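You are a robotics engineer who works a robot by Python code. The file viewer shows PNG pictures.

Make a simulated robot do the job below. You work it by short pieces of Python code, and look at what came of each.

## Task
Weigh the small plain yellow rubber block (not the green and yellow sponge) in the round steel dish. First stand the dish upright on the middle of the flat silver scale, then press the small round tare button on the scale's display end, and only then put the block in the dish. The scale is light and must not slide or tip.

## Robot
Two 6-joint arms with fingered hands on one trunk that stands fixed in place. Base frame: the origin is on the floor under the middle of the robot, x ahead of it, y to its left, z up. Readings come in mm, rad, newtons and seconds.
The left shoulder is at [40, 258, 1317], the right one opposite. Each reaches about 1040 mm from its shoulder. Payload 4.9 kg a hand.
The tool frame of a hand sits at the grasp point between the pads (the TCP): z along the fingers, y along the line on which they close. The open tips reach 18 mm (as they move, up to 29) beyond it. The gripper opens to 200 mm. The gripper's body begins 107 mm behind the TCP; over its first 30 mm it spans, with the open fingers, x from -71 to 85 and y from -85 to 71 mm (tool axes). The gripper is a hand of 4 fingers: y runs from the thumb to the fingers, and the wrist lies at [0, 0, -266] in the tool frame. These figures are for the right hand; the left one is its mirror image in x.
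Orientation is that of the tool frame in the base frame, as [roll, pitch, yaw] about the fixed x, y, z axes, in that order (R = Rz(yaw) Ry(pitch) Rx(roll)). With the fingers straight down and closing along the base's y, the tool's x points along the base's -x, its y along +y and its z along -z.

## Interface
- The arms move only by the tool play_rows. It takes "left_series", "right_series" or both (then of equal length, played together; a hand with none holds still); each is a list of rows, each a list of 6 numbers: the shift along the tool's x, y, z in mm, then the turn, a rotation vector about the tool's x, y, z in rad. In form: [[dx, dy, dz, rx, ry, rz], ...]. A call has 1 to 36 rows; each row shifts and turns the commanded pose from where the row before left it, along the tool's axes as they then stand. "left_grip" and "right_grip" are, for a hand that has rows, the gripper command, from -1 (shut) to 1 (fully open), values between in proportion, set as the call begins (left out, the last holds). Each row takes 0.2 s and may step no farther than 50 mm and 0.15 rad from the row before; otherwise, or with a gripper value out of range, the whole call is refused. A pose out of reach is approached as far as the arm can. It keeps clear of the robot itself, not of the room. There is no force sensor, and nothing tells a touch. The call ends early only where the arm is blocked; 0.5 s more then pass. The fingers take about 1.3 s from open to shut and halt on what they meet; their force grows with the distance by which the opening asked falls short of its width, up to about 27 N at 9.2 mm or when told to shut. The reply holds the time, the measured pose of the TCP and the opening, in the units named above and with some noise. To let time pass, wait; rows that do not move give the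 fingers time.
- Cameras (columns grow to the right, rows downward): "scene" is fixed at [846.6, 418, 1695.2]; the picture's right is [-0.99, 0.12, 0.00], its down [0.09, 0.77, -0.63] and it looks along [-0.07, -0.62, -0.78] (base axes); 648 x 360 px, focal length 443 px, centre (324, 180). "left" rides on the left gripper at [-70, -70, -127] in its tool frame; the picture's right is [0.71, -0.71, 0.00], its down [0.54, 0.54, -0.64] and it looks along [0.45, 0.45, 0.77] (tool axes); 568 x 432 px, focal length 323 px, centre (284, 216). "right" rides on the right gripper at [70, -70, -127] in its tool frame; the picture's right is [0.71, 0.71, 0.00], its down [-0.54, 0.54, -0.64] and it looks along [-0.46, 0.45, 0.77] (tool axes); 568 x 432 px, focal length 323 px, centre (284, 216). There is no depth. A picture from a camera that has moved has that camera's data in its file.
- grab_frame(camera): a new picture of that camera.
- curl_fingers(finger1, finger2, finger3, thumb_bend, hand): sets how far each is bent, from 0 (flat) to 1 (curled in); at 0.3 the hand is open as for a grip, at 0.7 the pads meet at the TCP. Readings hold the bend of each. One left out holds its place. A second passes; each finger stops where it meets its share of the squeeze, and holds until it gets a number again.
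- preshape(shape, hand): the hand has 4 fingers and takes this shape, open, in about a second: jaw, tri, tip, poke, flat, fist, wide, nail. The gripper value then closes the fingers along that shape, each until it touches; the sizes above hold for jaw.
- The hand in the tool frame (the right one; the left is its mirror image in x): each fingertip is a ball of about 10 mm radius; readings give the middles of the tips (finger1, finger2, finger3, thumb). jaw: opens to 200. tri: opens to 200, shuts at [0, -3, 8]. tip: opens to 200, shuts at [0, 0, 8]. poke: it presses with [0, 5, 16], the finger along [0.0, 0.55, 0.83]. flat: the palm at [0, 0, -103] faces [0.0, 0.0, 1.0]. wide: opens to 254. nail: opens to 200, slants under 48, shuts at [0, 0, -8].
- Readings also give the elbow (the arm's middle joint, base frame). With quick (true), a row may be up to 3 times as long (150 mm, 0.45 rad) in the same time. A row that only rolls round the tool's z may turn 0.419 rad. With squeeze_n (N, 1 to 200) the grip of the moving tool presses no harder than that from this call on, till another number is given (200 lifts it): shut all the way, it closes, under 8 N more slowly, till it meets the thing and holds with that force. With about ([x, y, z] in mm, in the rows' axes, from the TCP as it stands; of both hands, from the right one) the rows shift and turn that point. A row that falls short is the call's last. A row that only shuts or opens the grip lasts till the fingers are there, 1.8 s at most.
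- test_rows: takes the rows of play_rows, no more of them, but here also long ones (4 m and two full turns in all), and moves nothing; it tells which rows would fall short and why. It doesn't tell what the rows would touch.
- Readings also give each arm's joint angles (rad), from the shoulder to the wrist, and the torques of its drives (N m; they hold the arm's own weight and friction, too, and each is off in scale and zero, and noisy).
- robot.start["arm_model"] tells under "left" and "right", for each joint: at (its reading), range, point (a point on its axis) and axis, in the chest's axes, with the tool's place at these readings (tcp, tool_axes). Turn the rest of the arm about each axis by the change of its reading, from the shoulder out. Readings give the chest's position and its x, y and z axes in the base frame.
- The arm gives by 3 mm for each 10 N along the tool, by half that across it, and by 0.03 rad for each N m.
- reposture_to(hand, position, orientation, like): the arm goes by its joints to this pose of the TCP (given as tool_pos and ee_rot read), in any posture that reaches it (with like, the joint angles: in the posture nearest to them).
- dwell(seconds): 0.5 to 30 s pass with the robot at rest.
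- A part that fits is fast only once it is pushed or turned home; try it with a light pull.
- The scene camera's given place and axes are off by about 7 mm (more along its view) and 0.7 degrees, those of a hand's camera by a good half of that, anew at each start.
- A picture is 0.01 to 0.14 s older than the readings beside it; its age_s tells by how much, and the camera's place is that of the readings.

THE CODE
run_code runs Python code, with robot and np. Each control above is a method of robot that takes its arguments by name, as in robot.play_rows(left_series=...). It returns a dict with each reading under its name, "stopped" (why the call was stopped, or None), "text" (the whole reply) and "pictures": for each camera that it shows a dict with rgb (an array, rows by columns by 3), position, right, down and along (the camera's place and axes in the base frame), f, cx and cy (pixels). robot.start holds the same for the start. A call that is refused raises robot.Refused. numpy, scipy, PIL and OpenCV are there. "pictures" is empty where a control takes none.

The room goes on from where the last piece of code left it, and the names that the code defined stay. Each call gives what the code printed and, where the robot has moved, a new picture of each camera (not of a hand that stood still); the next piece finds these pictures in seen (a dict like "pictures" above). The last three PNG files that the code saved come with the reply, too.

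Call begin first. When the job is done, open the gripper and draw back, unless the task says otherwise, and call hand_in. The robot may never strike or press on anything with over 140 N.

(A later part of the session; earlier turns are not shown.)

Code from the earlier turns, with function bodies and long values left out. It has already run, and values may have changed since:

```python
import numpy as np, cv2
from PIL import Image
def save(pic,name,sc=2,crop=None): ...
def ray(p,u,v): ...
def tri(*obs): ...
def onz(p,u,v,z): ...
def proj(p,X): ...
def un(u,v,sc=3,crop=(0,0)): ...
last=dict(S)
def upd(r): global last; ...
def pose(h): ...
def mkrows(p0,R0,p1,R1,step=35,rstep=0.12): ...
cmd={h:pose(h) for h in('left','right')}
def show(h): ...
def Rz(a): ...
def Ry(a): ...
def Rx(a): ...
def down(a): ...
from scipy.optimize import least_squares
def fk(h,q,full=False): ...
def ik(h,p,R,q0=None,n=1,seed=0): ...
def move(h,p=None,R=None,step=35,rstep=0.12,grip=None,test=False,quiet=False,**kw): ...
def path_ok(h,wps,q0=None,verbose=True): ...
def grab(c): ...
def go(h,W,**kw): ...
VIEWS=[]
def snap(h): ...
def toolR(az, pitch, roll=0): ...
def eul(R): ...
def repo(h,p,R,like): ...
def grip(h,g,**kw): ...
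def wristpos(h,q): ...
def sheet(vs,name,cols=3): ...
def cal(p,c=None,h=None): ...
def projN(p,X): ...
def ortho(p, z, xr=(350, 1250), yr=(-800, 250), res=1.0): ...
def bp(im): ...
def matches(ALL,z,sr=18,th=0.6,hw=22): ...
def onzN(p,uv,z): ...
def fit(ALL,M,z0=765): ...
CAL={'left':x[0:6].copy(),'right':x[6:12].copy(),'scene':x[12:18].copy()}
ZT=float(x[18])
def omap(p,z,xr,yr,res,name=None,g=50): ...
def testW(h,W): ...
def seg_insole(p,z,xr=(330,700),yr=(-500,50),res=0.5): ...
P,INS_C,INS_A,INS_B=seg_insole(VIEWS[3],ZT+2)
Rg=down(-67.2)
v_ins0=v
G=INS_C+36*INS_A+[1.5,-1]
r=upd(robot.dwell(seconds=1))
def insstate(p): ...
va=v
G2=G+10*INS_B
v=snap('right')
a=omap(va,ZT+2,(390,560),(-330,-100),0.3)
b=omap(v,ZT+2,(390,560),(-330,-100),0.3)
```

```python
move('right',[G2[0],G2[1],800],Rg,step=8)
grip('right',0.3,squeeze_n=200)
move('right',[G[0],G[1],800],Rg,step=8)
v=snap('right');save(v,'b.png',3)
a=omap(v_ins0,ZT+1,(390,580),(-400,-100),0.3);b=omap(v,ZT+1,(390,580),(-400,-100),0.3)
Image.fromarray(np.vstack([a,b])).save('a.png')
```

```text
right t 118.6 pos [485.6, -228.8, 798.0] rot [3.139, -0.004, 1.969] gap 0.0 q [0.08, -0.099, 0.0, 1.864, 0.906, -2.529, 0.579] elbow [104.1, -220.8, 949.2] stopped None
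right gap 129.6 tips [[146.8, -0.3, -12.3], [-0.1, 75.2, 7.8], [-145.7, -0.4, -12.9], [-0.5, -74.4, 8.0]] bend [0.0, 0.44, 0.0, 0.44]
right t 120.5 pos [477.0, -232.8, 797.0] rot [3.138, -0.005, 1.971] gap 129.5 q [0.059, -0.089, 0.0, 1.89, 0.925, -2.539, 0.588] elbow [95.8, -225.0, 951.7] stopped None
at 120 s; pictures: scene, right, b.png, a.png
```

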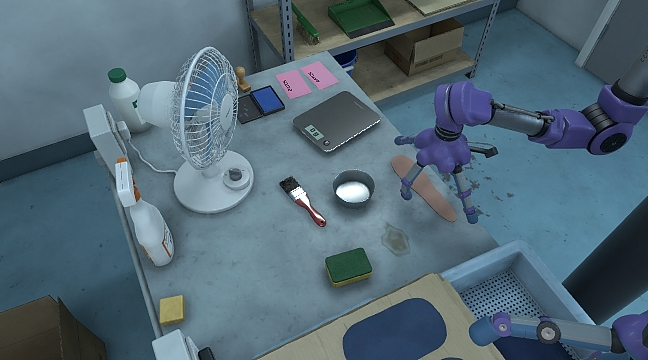

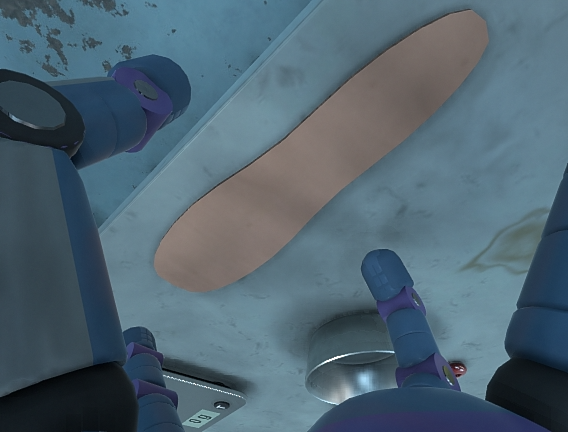

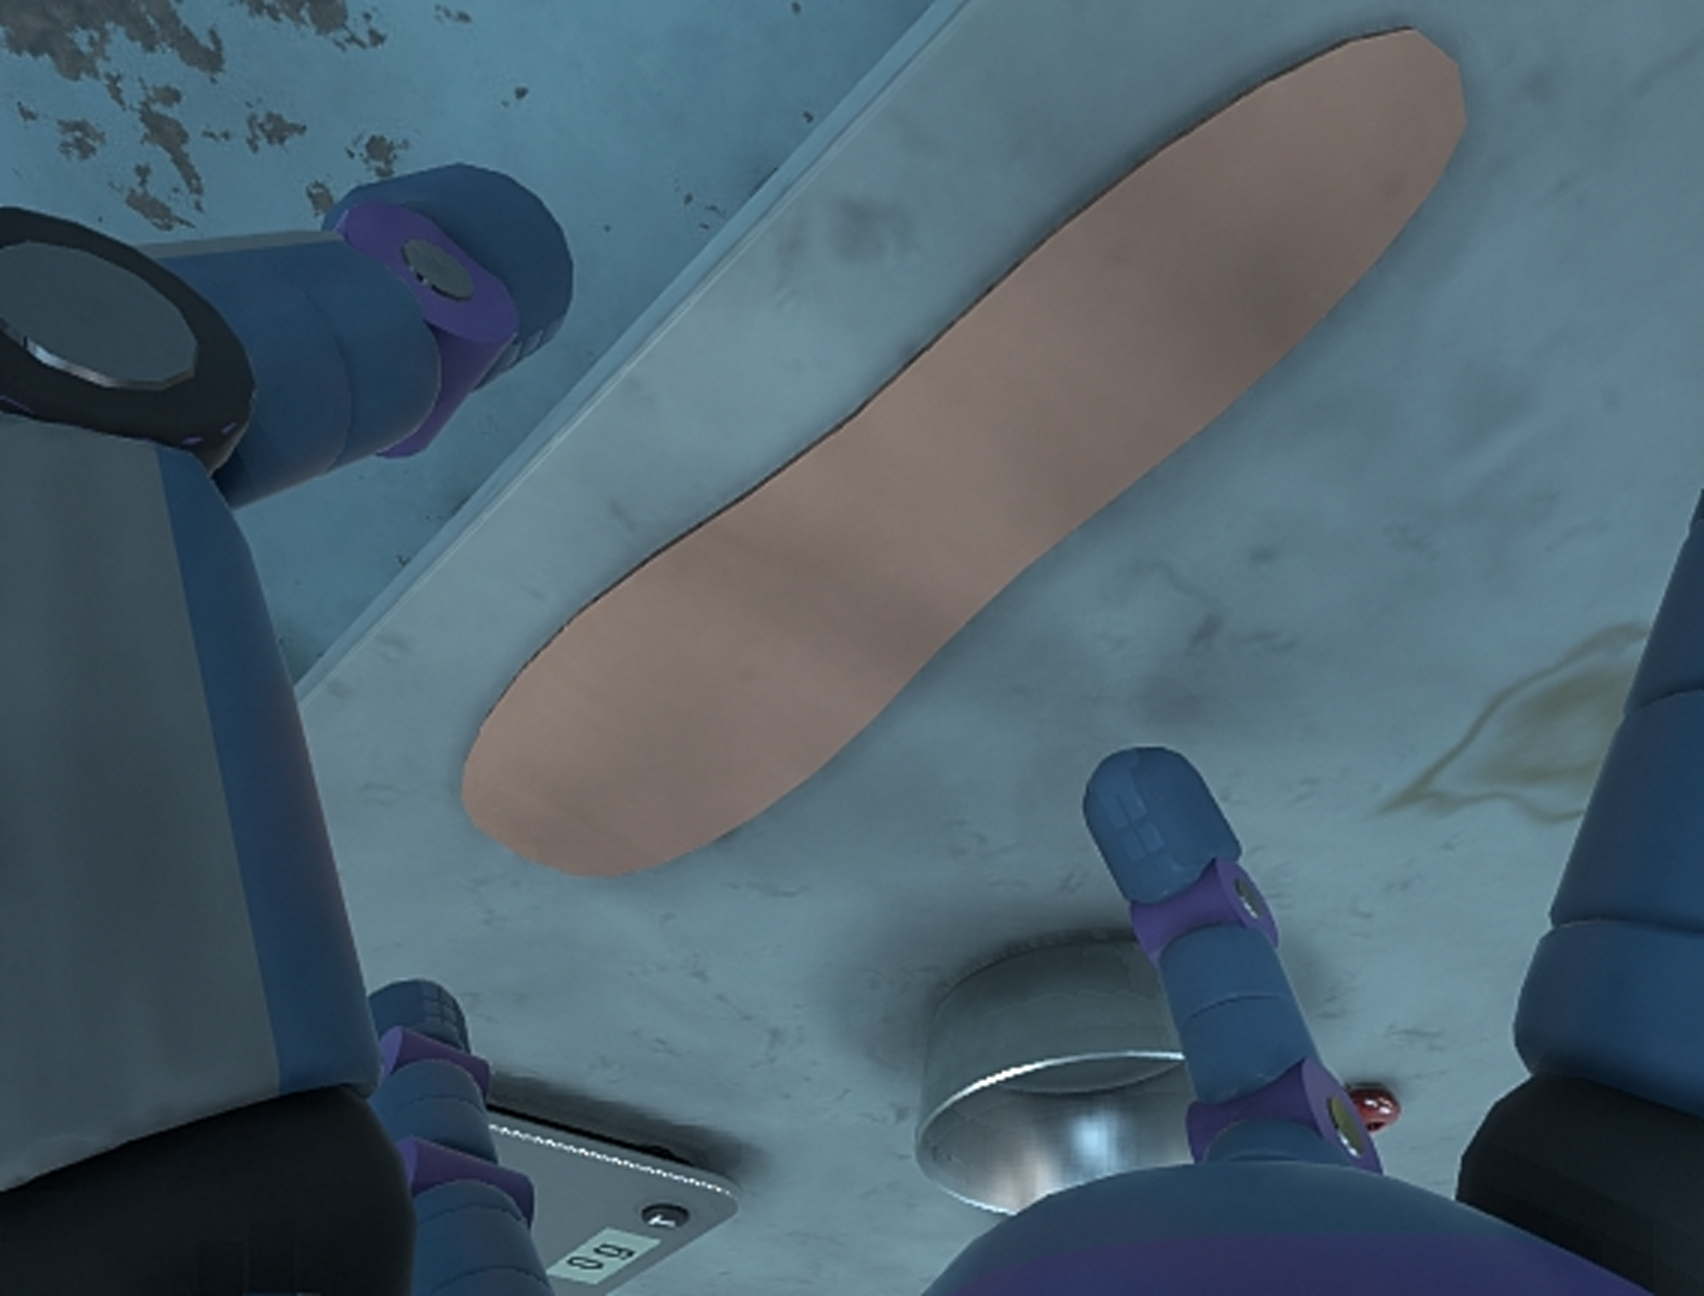

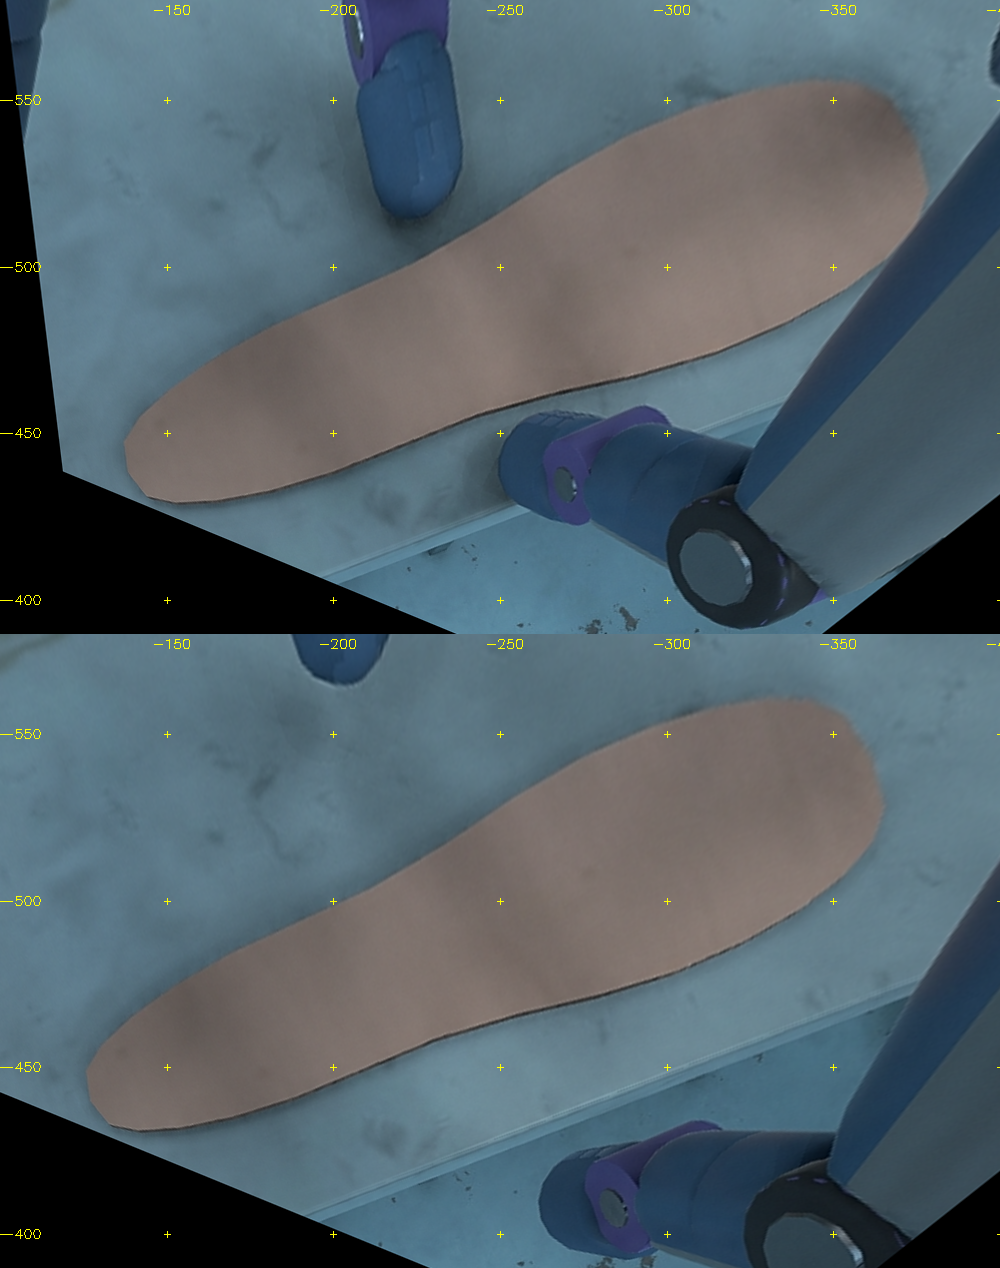

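```python
E0=np.array([442.5,-300]);EN=np.array([0.931,0.365]);ET=np.array([-0.365,0.931])
# roll such that camera (tool +x,-y) is above (45 / ...) 
for roll in (45,135,-135,-45):
    R=toolR(60,0,roll);print(roll,(R@np.array([70,-70,0])).round())
for al in (25,40,60):
  for pitch in (0,15,30):
    a=np.array([np.cos(np.radians(al)),np.sin(np.radians(al))]);c=np.array([492.,-255]);c=c+EN*(100*(a@EN)-28-(c-E0)@EN)
    T=np.r_[c-100*a,765]
    print(al,pitch,T.round(),[ (q,fk('right',q,True)[2][3].round()) for q in ik('right',T,toolR(al,pitch,45),n=14)])
```

```text
45 [ -0.  -0. -99.]
135 [-86.  49.  -0.]
-135 [ 0.  0. 99.]
-45 [ 86. -49.   0.]
25 0 [ 410. -294.  765.] [(array([-0.633,  0.381,  0.   ,  1.595, -0.516,  0.848, -0.475]), array([-139., -397., 1018.]))]
25 15 [ 410. -294.  765.] [(array([-0.732,  0.494,  0.   ,  1.83 , -0.614,  0.421, -0.082]), array([-156., -435., 1051.])), (array([-0.731,  0.495,  0.   ,  1.83 ,  2.732, -0.42 , -3.002]), array([-156., -436., 1051.]))]
25 30 [ 410. -294.  765.] [(array([-0.761,  0.606,  0.   ,  2.012,  1.302, -0.245, -1.58 ]), array([-149., -471., 1072.])), (array([-0.761,  0.606,  0.   ,  2.012, -1.963,  0.245,  1.439]), array([-149., -471., 1072.]))]
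40 0 [ 419. -318.  765.] [(array([-0.508,  0.526,  0.   ,  1.439, -0.772,  1.118, -0.312]), array([ -89., -446., 1019.]))]
40 15 [ 419. -318.  765.] [(array([-0.626,  0.669,  0.   ,  1.682,  2.697, -0.731, -2.729]), array([-106., -490., 1060.])), (array([-0.626,  0.668,  0.   ,  1.682, -0.823,  0.73 ,  0.035]), array([-106., -490., 1060.]))]
40 30 [ 419. -318.  765.] [(array([-0.682,  0.811,  0.   ,  1.874,  2.1  , -0.47 , -2.186]), array([ -97., -529., 1097.])), (array([-0.682,  0.81 ,  0.   ,  1.874, -1.281,  0.47 ,  0.718]), array([ -98., -529., 1096.]))]
60 0 [ 431. -346.  765.] [(array([-0.231,  0.586,  0.   ,  1.126, -1.231,  1.649, -0.312]), array([  -0., -465., 1007.]))]
60 15 [ 431. -346.  765.] [(array([-0.37 ,  0.717,  0.   ,  1.404,  2.646, -1.297, -2.42 ]), array([ -32., -504., 1043.])), (array([-0.37 ,  0.717,  0.   ,  1.404, -1.221,  1.296, -0.003]), array([ -32., -504., 1043.]))]
60 30 [ 431. -346.  765.] [(array([-0.454,  0.843,  0.   ,  1.625,  2.322, -1.042, -2.212]), array([ -40., -537., 1079.])), (array([-0.453,  0.843,  0.   ,  1.625, -1.379,  1.042,  0.371]), array([ -40., -537., 1079.]))]
at 120 s; pictures: none, as the robot has not moved
```

```python
def inspose(p,z=ZT+1.5):
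    P,c,a,b=seg_insole(p,z);s=(P-c)@a
    if abs(s.min())>s.max(): a=-a;s=-s
    print('insole',c.round(1),'heading',round(np.degrees(np.arctan2(a[1],a[0])),1),'s',round(s.min(),1),round(s.max(),1));return c,a
print('orig close view');inspose(v_ins0)
c,a=inspose(v)
move('right',[G[0],G[1],815],Rg,step=10)
upd(robot.preshape(shape='jaw',hand='right'))
grip('right',-1);r=upd(robot.dwell(seconds=0.5));print(r['right_fingertips'])
vj=snap('right');save(vj,'a.png',2)
grip('right',-0.8);r=upd(robot.dwell(seconds=0.5));print(r['right_fingertips'])
```

```text
orig close view
insole [ 491.9 -266.9] heading 112.7 s -114.9 138.8
insole [ 495.5 -254.7] heading 113.7 s -114.9 138.5
right t 121.2 pos [476.5, -232.4, 814.0] rot [3.136, -0.005, 1.969] gap 129.5 q [0.072, -0.091, 0.0, 1.916, 0.991, -2.625, 0.654] elbow [98.5, -222.2, 947.8] stopped None
right gap 51.1 tips [[37.0, -0.3, 8.3], [-0.2, 31.9, 8.3], [-32.7, -0.1, 7.9], [0.0, -37.4, 8.4]] bend [0.59, 0.61, 0.61, 0.59]
[[28.1, -0.2, 8.8], [-0.1, 24.5, 7.3], [-25.1, -0.8, 8.4], [0.2, -27.7, 7.9]]
right gap 19.4 tips [[20.2, 0.1, 7.3], [-0.4, 19.7, 8.0], [-19.7, -0.2, 8.5], [0.5, -19.7, 8.0]] bend [0.66, 0.66, 0.66, 0.66]
[[20.2, 0.1, 7.3], [-0.2, 21.0, 8.2], [-19.7, -0.2, 8.5], [0.5, -19.7, 8.0]]
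at 130 s; pictures: scene, right, a.png
```

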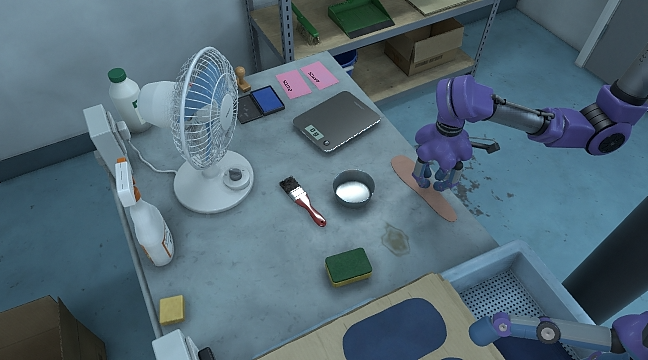

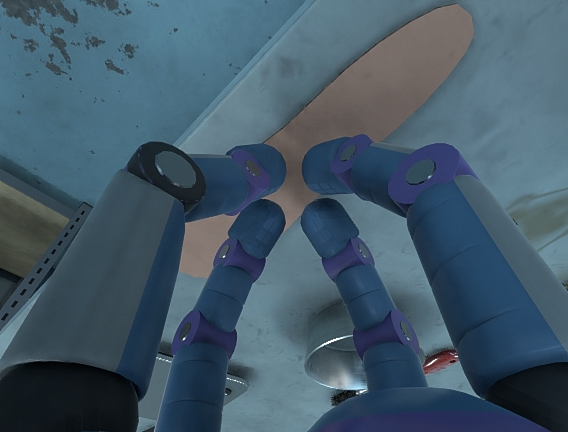

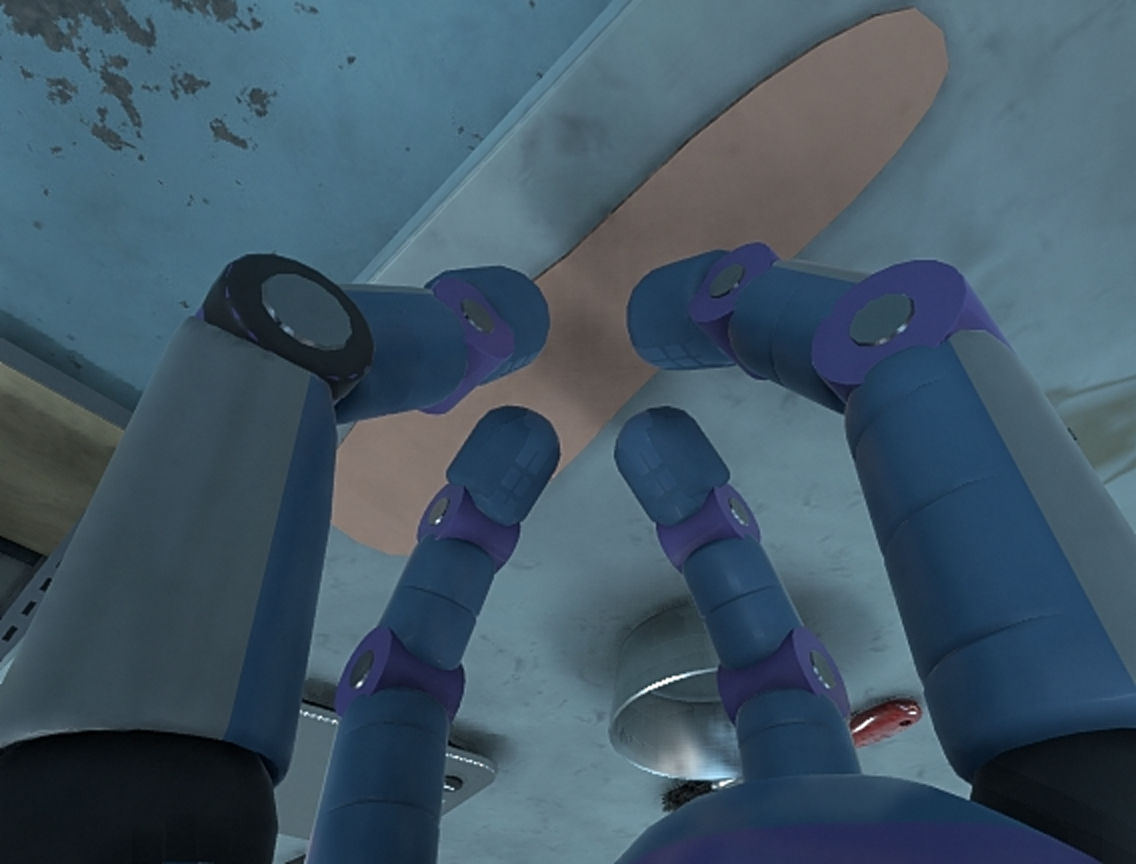

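```python
r=upd(robot.play_rows(right_series=[[0,0,-1,0,0,0],[0,0,1,0,0,0]],right_grip=-1,squeeze_n=200))
for i in range(3):
    r=upd(robot.dwell(seconds=0.7));print(r['right_finger_gap'],r['right_fingertips'])
vj=snap('right');save(vj,'a.png',2)
```

```text
0.0 [[9.2, 0.8, 8.6], [-0.1, 9.4, 9.0], [-9.0, -0.7, 9.3], [0.3, -9.0, 7.7]]
0.0 [[9.2, 0.8, 8.6], [-0.1, 9.4, 9.0], [-9.0, -0.7, 9.3], [0.3, -9.0, 7.7]]
0.0 [[9.2, 0.8, 8.6], [-0.1, 9.4, 9.0], [-9.0, -0.7, 9.3], [0.3, -9.0, 7.7]]
at 133 s; pictures: scene, right, a.png
```

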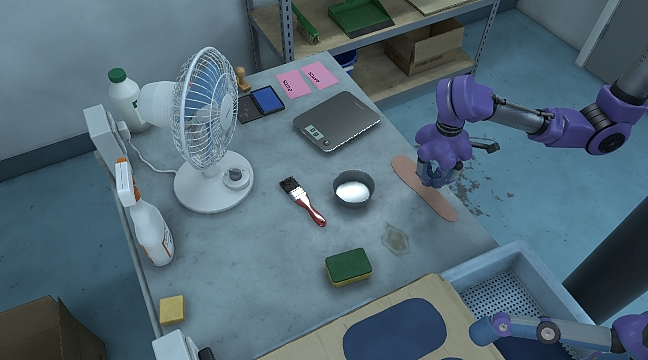

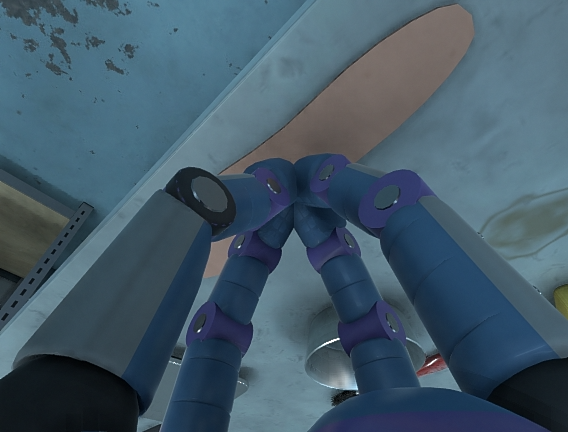

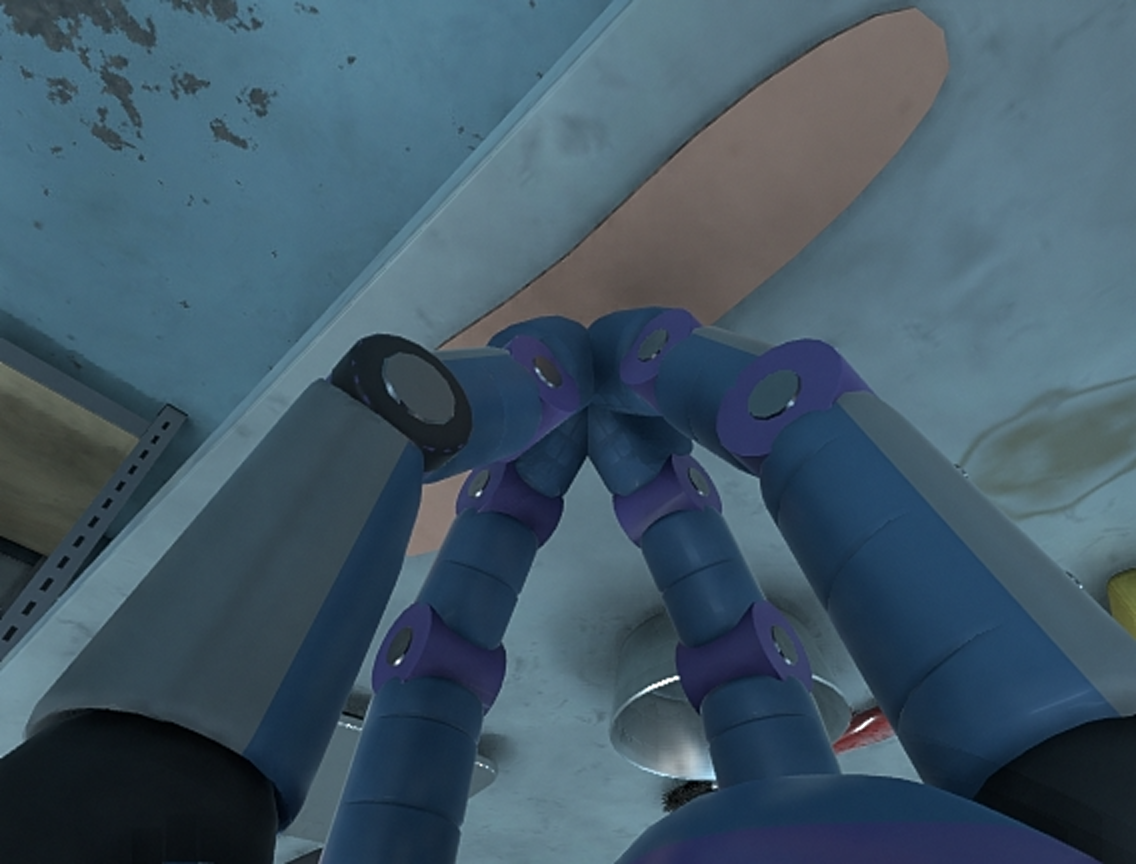

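```python
grip('right',-0.82)
c=np.array([493.5,-254.7]);Pp=c-5*a
Rg=down(113.7-180)
move('right',[*Pp,795],Rg,step=8)
def descend(h,xy,R,zs,thr=0.0):
    for z in zs:
        move(h,[xy[0],xy[1],z],R,step=4,quiet=True)
        print(z,last[h+'_tool_pos'],last[h+'_joint torques'])
        if last[h+'_tool_pos'][2]-z>thr: return z
z=descend('right',Pp,Rg,(788,785,783,781,779,777),0.8)
zc=last['right_tool_pos'][2];print('contact',zc)
Pt=np.array([477.,-261])-5*np.array([np.cos(np.radians(62)),np.sin(np.radians(62))])
Pm=(Pp+Pt)/2
move('right',[*Pm,z],down(88-180),step=3,rstep=0.05);print(last['right_joint torques'])
v=snap('right');save(v,'a.png',2)
```

```text
right gap 17.8 tips [[18.7, 0.2, 7.5], [0.5, 18.6, 8.3], [-19.2, -0.1, 7.2], [-0.8, -17.5, 7.4]] bend [0.66, 0.67, 0.66, 0.66]
right t 135.4 pos [496.6, -258.7, 793.3] rot [3.136, -0.001, 1.986] gap 18.2 q [0.105, 0.003, 0.0, 1.827, 0.991, -2.499, 0.569] elbow [108.6, -259.3, 947.0] stopped None
788 [496.2, -257.8, 787.6] [22.79, -0.45, 0.28, 8.95, 0.12, 0.05, 0.03]
785 [495.6, -258.2, 783.4] [24.27, 0.17, 0.11, 9.26, 0.11, -0.03, 0.17]
783 [494.8, -258.3, 783.8] [21.68, 0.28, 0.38, 8.44, 0.09, 0.07, 0.05]
781 [495.2, -258.6, 783.6] [20.18, 0.98, -0.09, 7.69, -0.19, -0.14, 0.2]
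contact 783.6
right t 139.8 pos [485.7, -261.3, 781.9] rot [-3.141, -0.005, 1.543] gap 19.6 q [0.073, 0.01, 0.0, 1.836, 0.969, -2.456, 0.986] elbow [101.5, -262.2, 946.2] stopped None
[17.97, 0.5, 0.37, 7.24, 0.04, -0.4, 0.19]
at 140 s; pictures: scene, right, a.png
```

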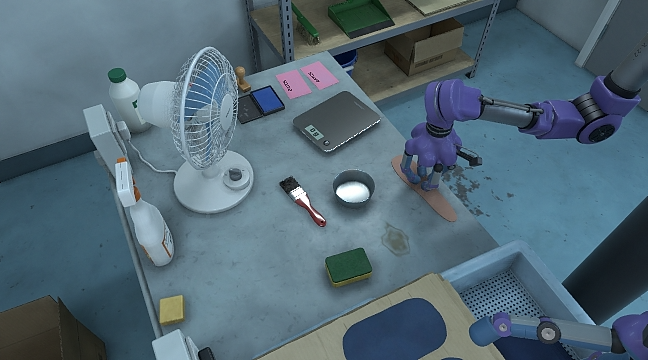

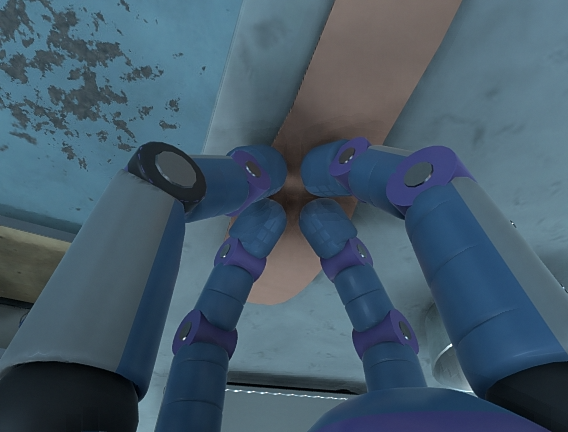

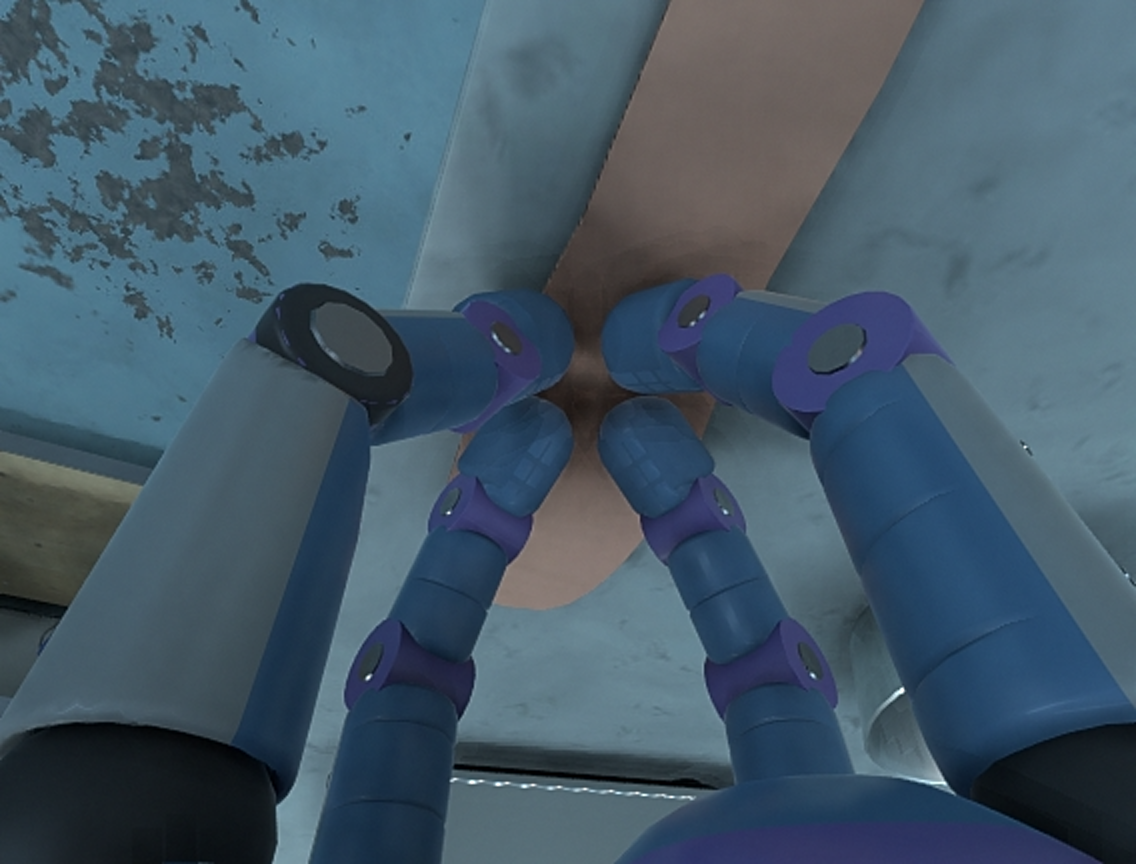

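```python
move('right',[*Pm,805],step=8)
grip('right',0.3)
move('right',[477,-232,812],down(-67))
v=snap('right');c,a=inspose(v)
```

```text
right t 140.8 pos [485.2, -261.5, 802.4] rot [-3.141, -0.005, 1.541] gap 17.3 q [0.086, 0.014, 0.0, 1.874, 1.059, -2.569, 1.077] elbow [107.3, -264.9, 949.0] stopped None
right gap 129.7 tips [[74.8, 0.5, 8.2], [-0.5, 74.7, 8.1], [-73.5, 0.4, 8.2], [-0.6, -74.3, 7.8]] bend [0.44, 0.44, 0.44, 0.44]
right t 143.4 pos [477.2, -230.0, 809.7] rot [3.132, -0.003, 1.982] gap 129.7 q [0.065, -0.096, 0.0, 1.915, 0.962, -2.594, 0.618] elbow [96.3, -222.1, 945.9] stopped None
insole [ 490.6 -253.4] heading 112.7 s -116.2 136.0
at 143 s; pictures: scene, right
```

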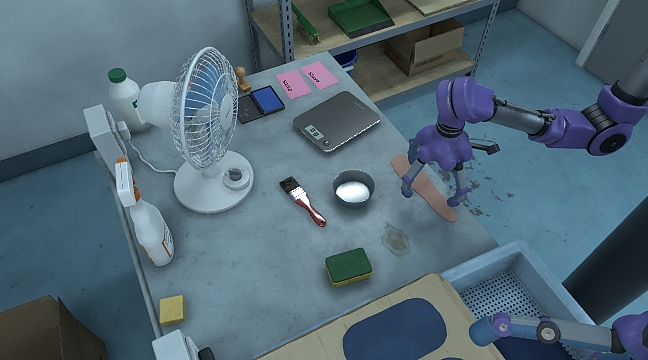

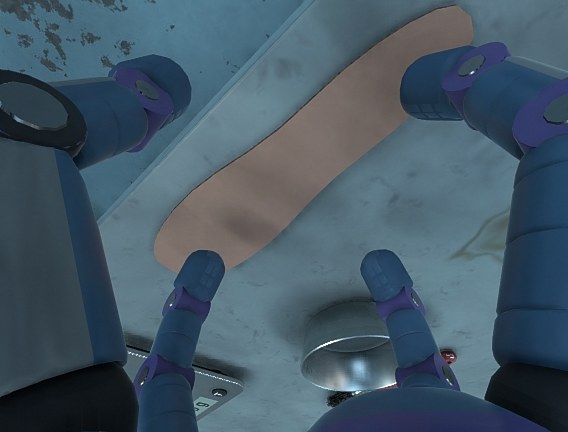

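```python
def uv2(deg): return np.array([np.cos(np.radians(deg)),np.sin(np.radians(deg))])
c=np.array([491.5,-253.5]);hd=113
Pp=c+55*uv2(hd)
grip('right',-0.28)
Rg=down(hd-135)
move('right',[*Pp,800],Rg)
z=descend('right',Pp,Rg,(790,786,784,782,780,778),-0.2)
v=snap('right');save(v,'b.png',2)
piv=c+19*uv2(hd)
def arc(h,piv,rad,h0,h1,z,off,n):
    rows=[];p0,R0=cmd[h]
    for t in np.linspace(h0,h1,n+1)[1:]:
        p1=np.r_[piv+rad*uv2(t),z];R1=down(t+off);rows+=mkrows(p0,R0,p1,R1,50,0.15);p0,R0=p1,R1
    r=upd(robot.play_rows(**{h+'_series':rows}));cmd[h]=(p0,R0) if not r['stopped'] else pose(h);show(h);print(last[h+'_joint torques'])
arc('right',piv,36,hd,88,z,-135,10)
v=snap('right');save(v,'a.png',2)
```

```text
right gap 71.2 tips [[45.1, 0.1, 7.0], [-0.4, 44.9, 8.1], [-46.4, -0.3, 8.1], [0.0, -44.7, 7.2]] bend [0.56, 0.56, 0.56, 0.56]
STOPPED None ["right hand out of reach, approached as far as the arm can: row 5 (row 5: the arm would meet the robot's body; short by 4.0 mm and 0.087 rad)"]
right t 146.3 pos [472.3, -213.6, 803.4] rot [3.137, -0.001, 2.449] gap 72.8 q [0.051, -0.159, 0.0, 1.906, 0.857, -2.548, 0.089] elbow [90.2, -200.6, 948.8] stopped None
Traceback (most recent call last):
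  File "code45", line 7, in <module>
    move('right',[*Pp,800],Rg)
    ~~~~^^^^^^^^^^^^^^^^^^^^^^
  File "code5", line 43, in move
    print('STOPPED',r['stopped'],bad);cmd[h]=pose(h);show(h);raise RuntimeError('short')
                                                             ^^^^^^^^^^^^^^^^^^^^^^^^^^^
RuntimeError: short
at 146 s; pictures: scene, right
```

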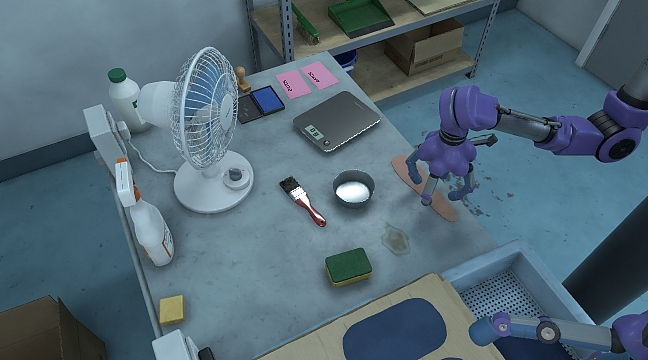

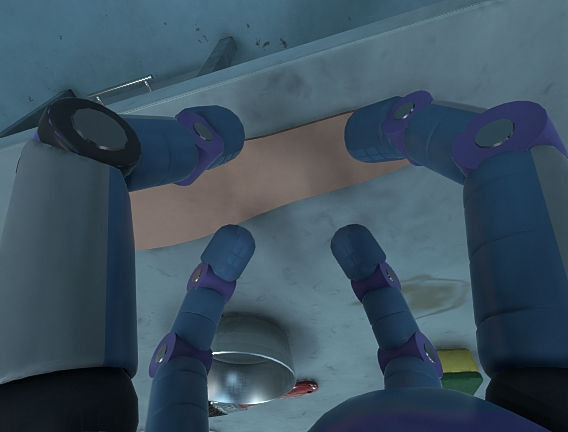

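```python
Pp=c+33*uv2(hd)
grip('right',-0.18)
move('right',[*Pp,800],Rg)
z=descend('right',Pp,Rg,(790,786,784,782,780,778),0.3)
v=snap('right');save(v,'b.png',2)
piv=c+19*uv2(hd)
def arc(h,piv,rad,h0,h1,z,off,n):
    rows=[];p0,R0=cmd[h]
    for t in np.linspace(h0,h1,n+1)[1:]:
        p1=np.r_[piv+rad*uv2(t),z];R1=down(t+off);rows+=mkrows(p0,R0,p1,R1,50,0.15);p0,R0=p1,R1
    r=upd(robot.play_rows(**{h+'_series':rows}));cmd[h]=(p0,R0) if not r['stopped'] else pose(h);show(h);print(last[h+'_joint torques'],[l for l in r['text'].split('\n') if 'short' in l])
arc('right',piv,14,hd,88,z,-135,10)
v=snap('right');save(v,'a.png',2)
```

```text
right gap 82.1 tips [[50.3, 0.1, 7.8], [-0.2, 50.3, 8.1], [-51.0, 0.5, 7.5], [0.2, -50.5, 8.4]] bend [0.54, 0.54, 0.54, 0.53]
right t 148.1 pos [480.1, -222.6, 798.6] rot [-3.14, -0.001, 2.757] gap 82.6 q [0.068, -0.126, 0.0, 1.88, 0.878, -2.538, -0.215] elbow [100.8, -211.8, 950.2] stopped None
790 [480.0, -222.8, 789.9] [21.8, -3.09, -0.31, 9.39, -0.03, -0.06, 0.18]
786 [480.6, -221.6, 785.3] [21.46, -3.26, -0.16, 9.17, -0.06, 0.03, 0.1]
784 [479.8, -222.1, 782.9] [22.2, -3.61, -0.53, 9.28, 0.1, 0.02, 0.04]
782 [480.4, -221.6, 780.4] [21.13, -2.55, -0.11, 9.62, -0.03, -0.09, 0.09]
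780 [480.0, -222.2, 780.1] [22.05, -3.07, -0.28, 8.68, 0.03, 0.0, 0.14]
778 [480.3, -222.2, 779.8] [19.14, -2.35, 0.04, 8.48, 0.06, 0.06, 0.13]
right t 154.3 pos [486.1, -222.7, 779.6] rot [3.141, -0.004, 2.329] gap 82.8 q [0.072, -0.117, 0.0, 1.826, 0.815, -2.435, 0.147] elbow [99.1, -212.4, 948.9] stopped None
[19.32, -2.34, -0.44, 8.02, 0.0, 0.39, 0.14] []
at 154 s; pictures: scene, right, b.png, a.png
```

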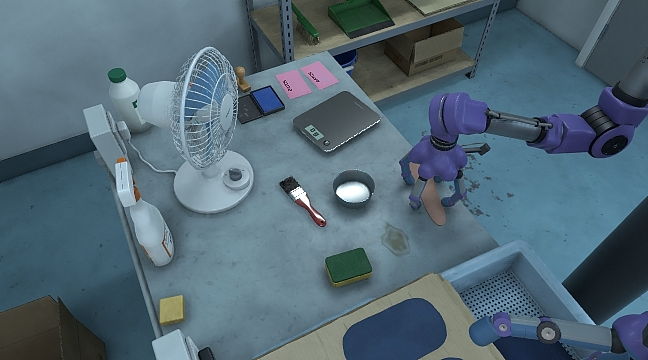

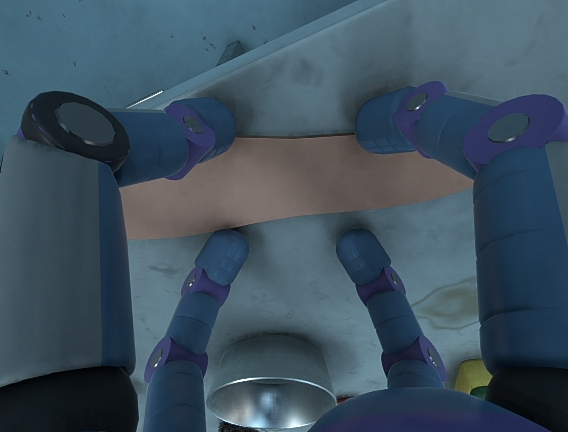

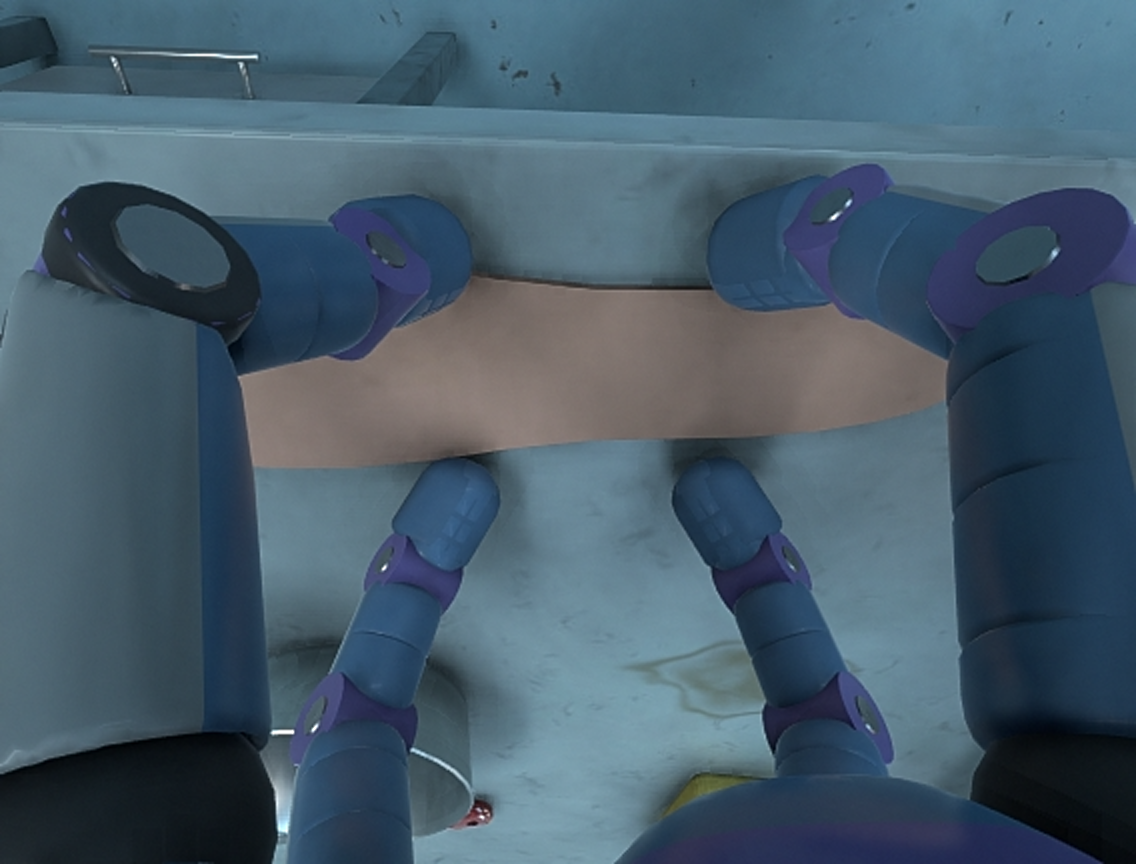

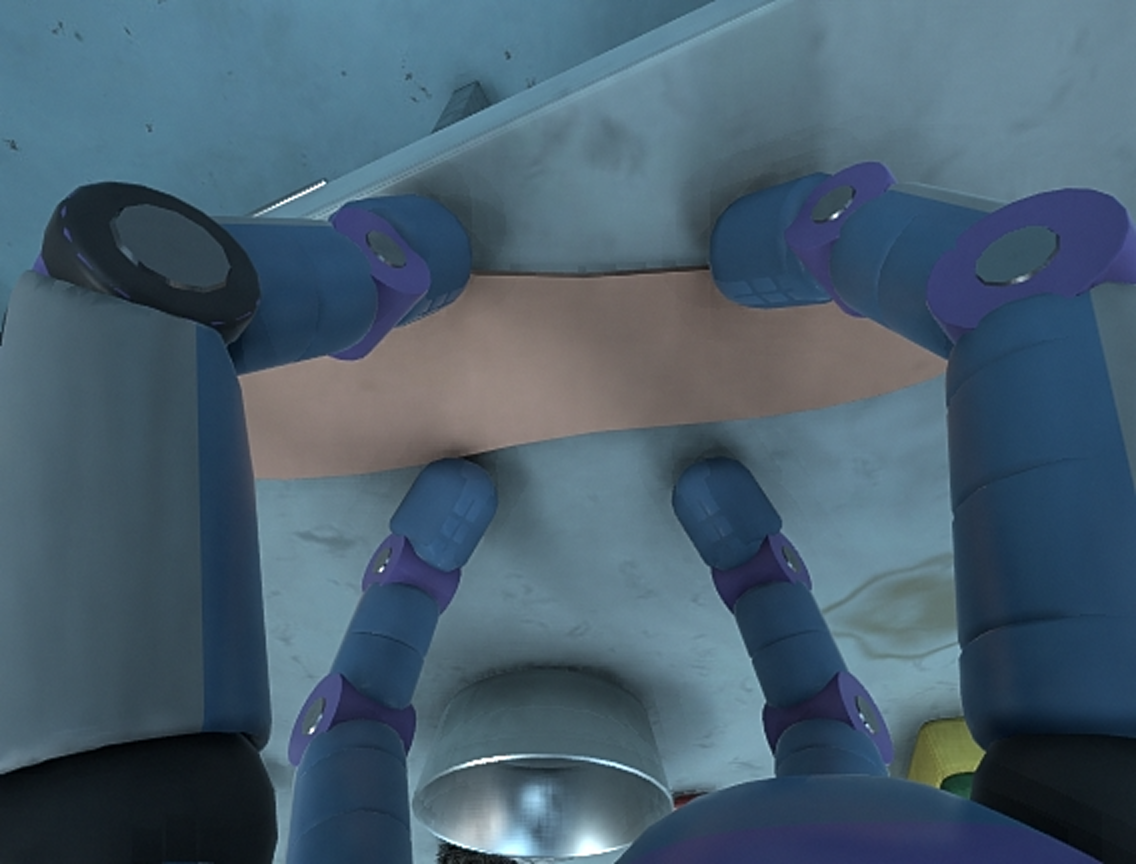

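```python
arc('right',piv,14,88,58,z,-135,12)
p,R=cmd['right']
move('right',[p[0],p[1],800],step=6)
grip('right',1)
move('right',[490,-270,870],Ry(-10)@down(-77))
upd(robot.preshape(shape='wide',hand='right'))
v=snap('right');save(v,'b.png',2);c,a=inspose(v)
omap(v,ZT+1,(380,620),(-420,-80),0.3,'a.png');
```

```text
right t 157.1 pos [492.9, -223.7, 779.4] rot [3.138, 0.001, 1.808] gap 83.6 q [0.084, -0.115, 0.0, 1.81, 0.801, -2.417, 0.66] elbow [106.0, -214.1, 951.4] stopped None
[18.33, -4.22, 0.42, 7.44, 0.04, -0.16, 0.27] []
right t 158.2 pos [491.9, -223.6, 799.7] rot [3.138, 0.0, 1.802] gap 83.6 q [0.098, -0.115, 0.0, 1.847, 0.878, -2.52, 0.735] elbow [107.4, -215.8, 951.0] stopped None
right gap 199.4 tips [[109.1, 0.1, 8.1], [-0.1, 108.6, 7.6], [-108.6, 0.0, 7.6], [-0.4, -111.0, 9.0]] bend [0.3, 0.3, 0.3, 0.3]
right t 160.8 pos [490.0, -271.3, 869.0] rot [2.971, 0.041, 1.8] gap 199.4 q [0.045, 0.059, 0.0, 2.089, 1.096, -2.56, 0.833] elbow [88.6, -282.4, 945.8] stopped None
insole [ 472.9 -253.5] heading 63.5 s -113.6 137.3
at 162 s; pictures: scene, right, b.png, a.png
```

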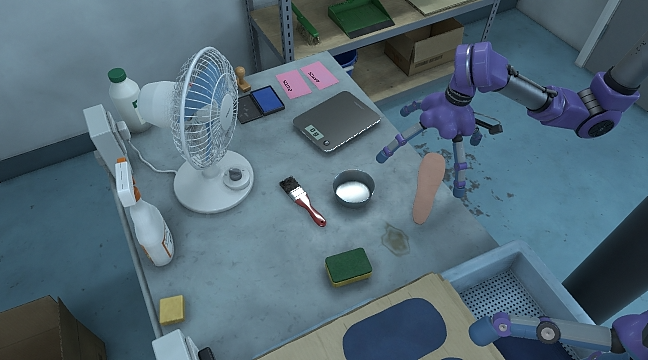

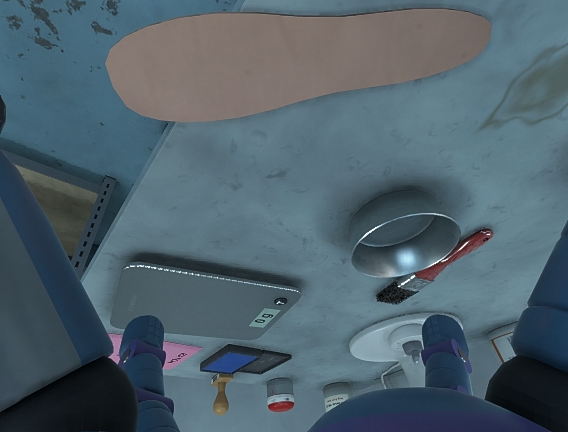

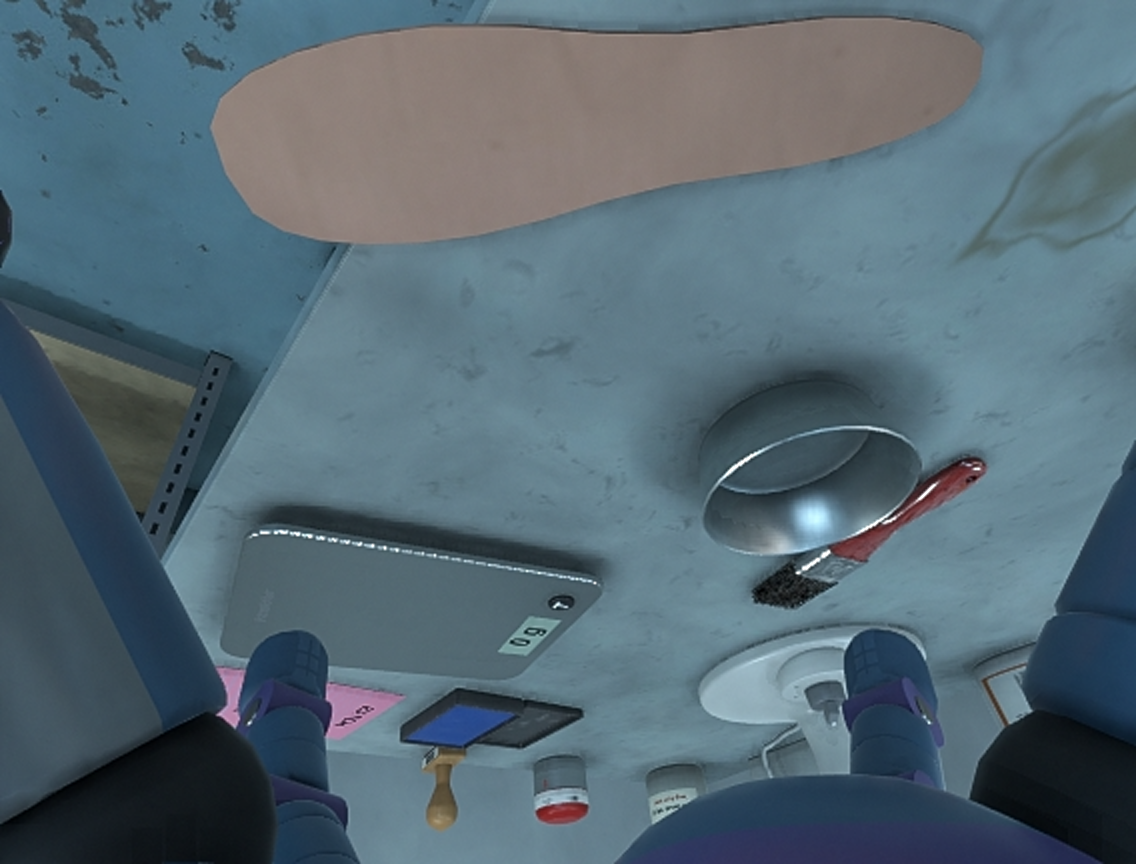

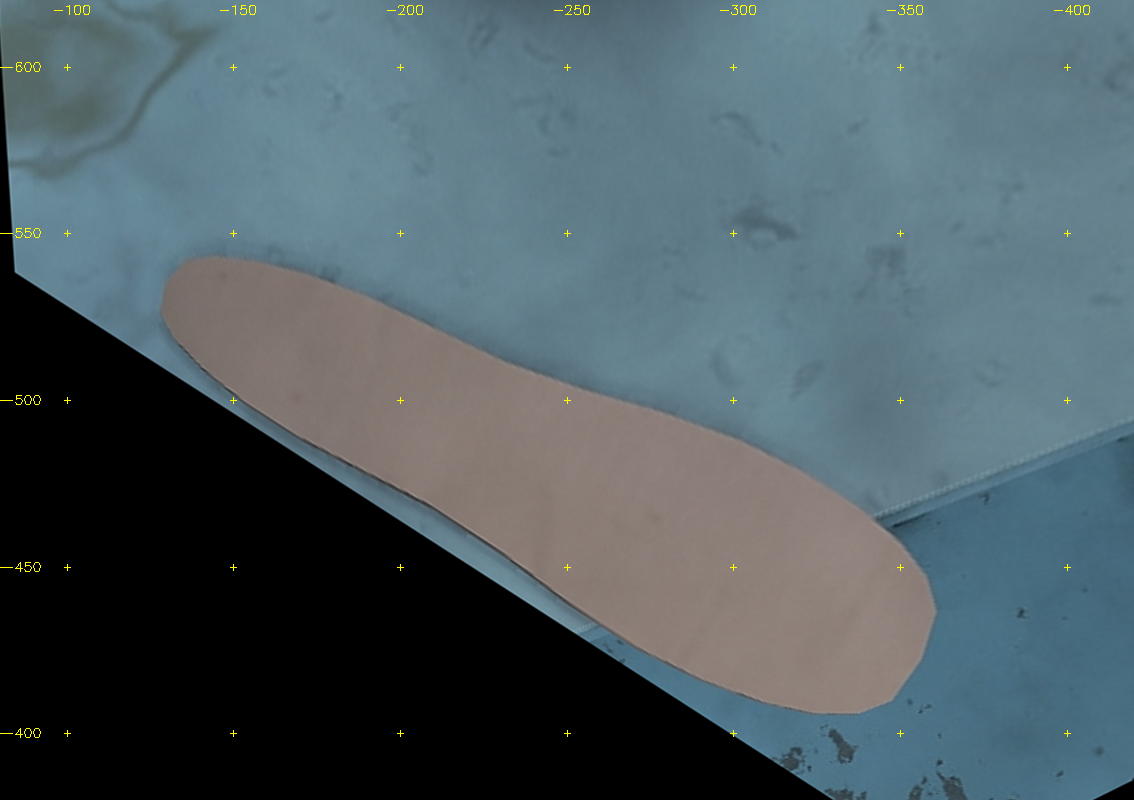

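```python
v_over=v
print(len(VIEWS))
def matches2(VS,pairs,z,xr=(400,900),yr=(-620,30),sr=10,th=0.65,hw=16,st=16):
    O=[ortho(cal(v),z,xr,yr,1.0) for v in VS];G=[bp(o[0]) for o in O];M=[];val=[]
    for o,v in zip(O,VS):
        f=o[0].astype(int);ins=((f[...,0]-f[...,1]>2)&(f[...,0]-f[...,2]>2))|(f[...,2]-f[...,1]>22)
        ok=(o[1][...,0]>3)&(o[1][...,1]>3)&(o[1][...,0]<v['rgb'].shape[1]-4)&(o[1][...,1]<v['rgb'].shape[0]-4)&~ins
        val.append(cv2.erode(ok.astype(np.uint8),np.ones((2*hw+5,2*hw+5)))>0)
    H,Wd=G[0].shape
    for i,j in pairs:
        for r_ in range(hw+sr,H-hw-sr-1,st):
            for c_ in range(hw+sr,Wd-hw-sr-1,st):
                if not(val[i][r_,c_] and val[j][r_,c_]):continue
                X=np.array([xr[1]-r_,yr[1]-c_,z])
                if (X[:2]-E0)@EN<25: continue
                T=G[i][r_-hw:r_+hw+1,c_-hw:c_+hw+1]
                if np.abs(T).max()>22 or T.std()<0.6: continue
                res=cv2.matchTemplate(G[j][r_-hw-sr:r_+hw+sr+1,c_-hw-sr:c_+hw+sr+1],T,cv2.TM_CCOEFF_NORMED);_,mx,_,(x,y)=cv2.minMaxLoc(res)
                if mx<th or x in(0,2*sr) or y in (0,2*sr):continue
                dx=.5*(res[y,x-1]-res[y,x+1])/(res[y,x-1]-2*mx+res[y,x+1]);dy=.5*(res[y-1,x]-res[y+1,x])/(res[y-1,x]-2*mx+res[y+1,x])
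                X2=X-[y+dy-sr,x+dx-sr,0]
                M.append((i,j,*projN(cal(VS[i]),X),*projN(cal(VS[j]),X2),mx))
    return np.array(M)
VS=VIEWS[:];n=len(VS)
M2=matches2(VS,[(i,j) for i in range(n) for j in range(i+1,n)],ZT);print(len(M2))
# cap the matches per pair
rng=np.random.default_rng(0);keep=[]
for i,j in set(map(tuple,M2[:,:2].astype(int))):
    ix=np.nonzero((M2[:,0]==i)&(M2[:,1]==j))[0];keep+=list(rng.permutation(ix)[:12])
M2=M2[keep];print(len(M2))
def fit1(VS,M,h,zfix=None):
    def f(x,full=False):
        z=x[6];A=np.zeros((len(M),3));B=A.copy()
        for k,v in enumerate(VS):
            cv=cal(v,x[:6]+np.r_[0,0,0,x[7+3*k:10+3*k]])
            m=M[:,0]==k
            if m.any():A[m]=onzN(cv,M[m,2:4],z)
            m=M[:,1]==k
            if m.any():B[m]=onzN(cv,M[m,4:6],z)
        e=(A-B)[:,:2]
        if full:return e
        return np.r_[e.ravel(),x[:3]/6,x[3:6]/.008,x[7:]/0.0006,0 if zfix is None else (z-zfix)*30]
    s=least_squares(f,np.r_[CAL[h],ZT,np.zeros(3*len(VS))],x_scale=np.r_[1,1,1,.002,.002,.002,1,[.001]*3*len(VS)],loss='cauchy',max_nfev=25)
    e=np.linalg.norm(f(s.x,True),axis=1);print('median',np.median(e).round(2),'inl',(e<2).mean().round(2),s.x[:3],s.x[3:6]*57.3,s.x[6]);return s.x
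xa=fit1(VS,M2,'right');xb=fit1(VS,M2,'right',762.5)
```

```text
23
19700
2840
median 0.51 inl 0.9 [-3.797 -2.62   1.158] [-0.021 -0.279  0.298] 759.9206053239676
median 0.51 inl 0.9 [-3.806 -2.524  1.066] [-0.023 -0.276  0.3  ] 760.0981593090122
at 162 s; pictures: none, as the robot has not moved
```

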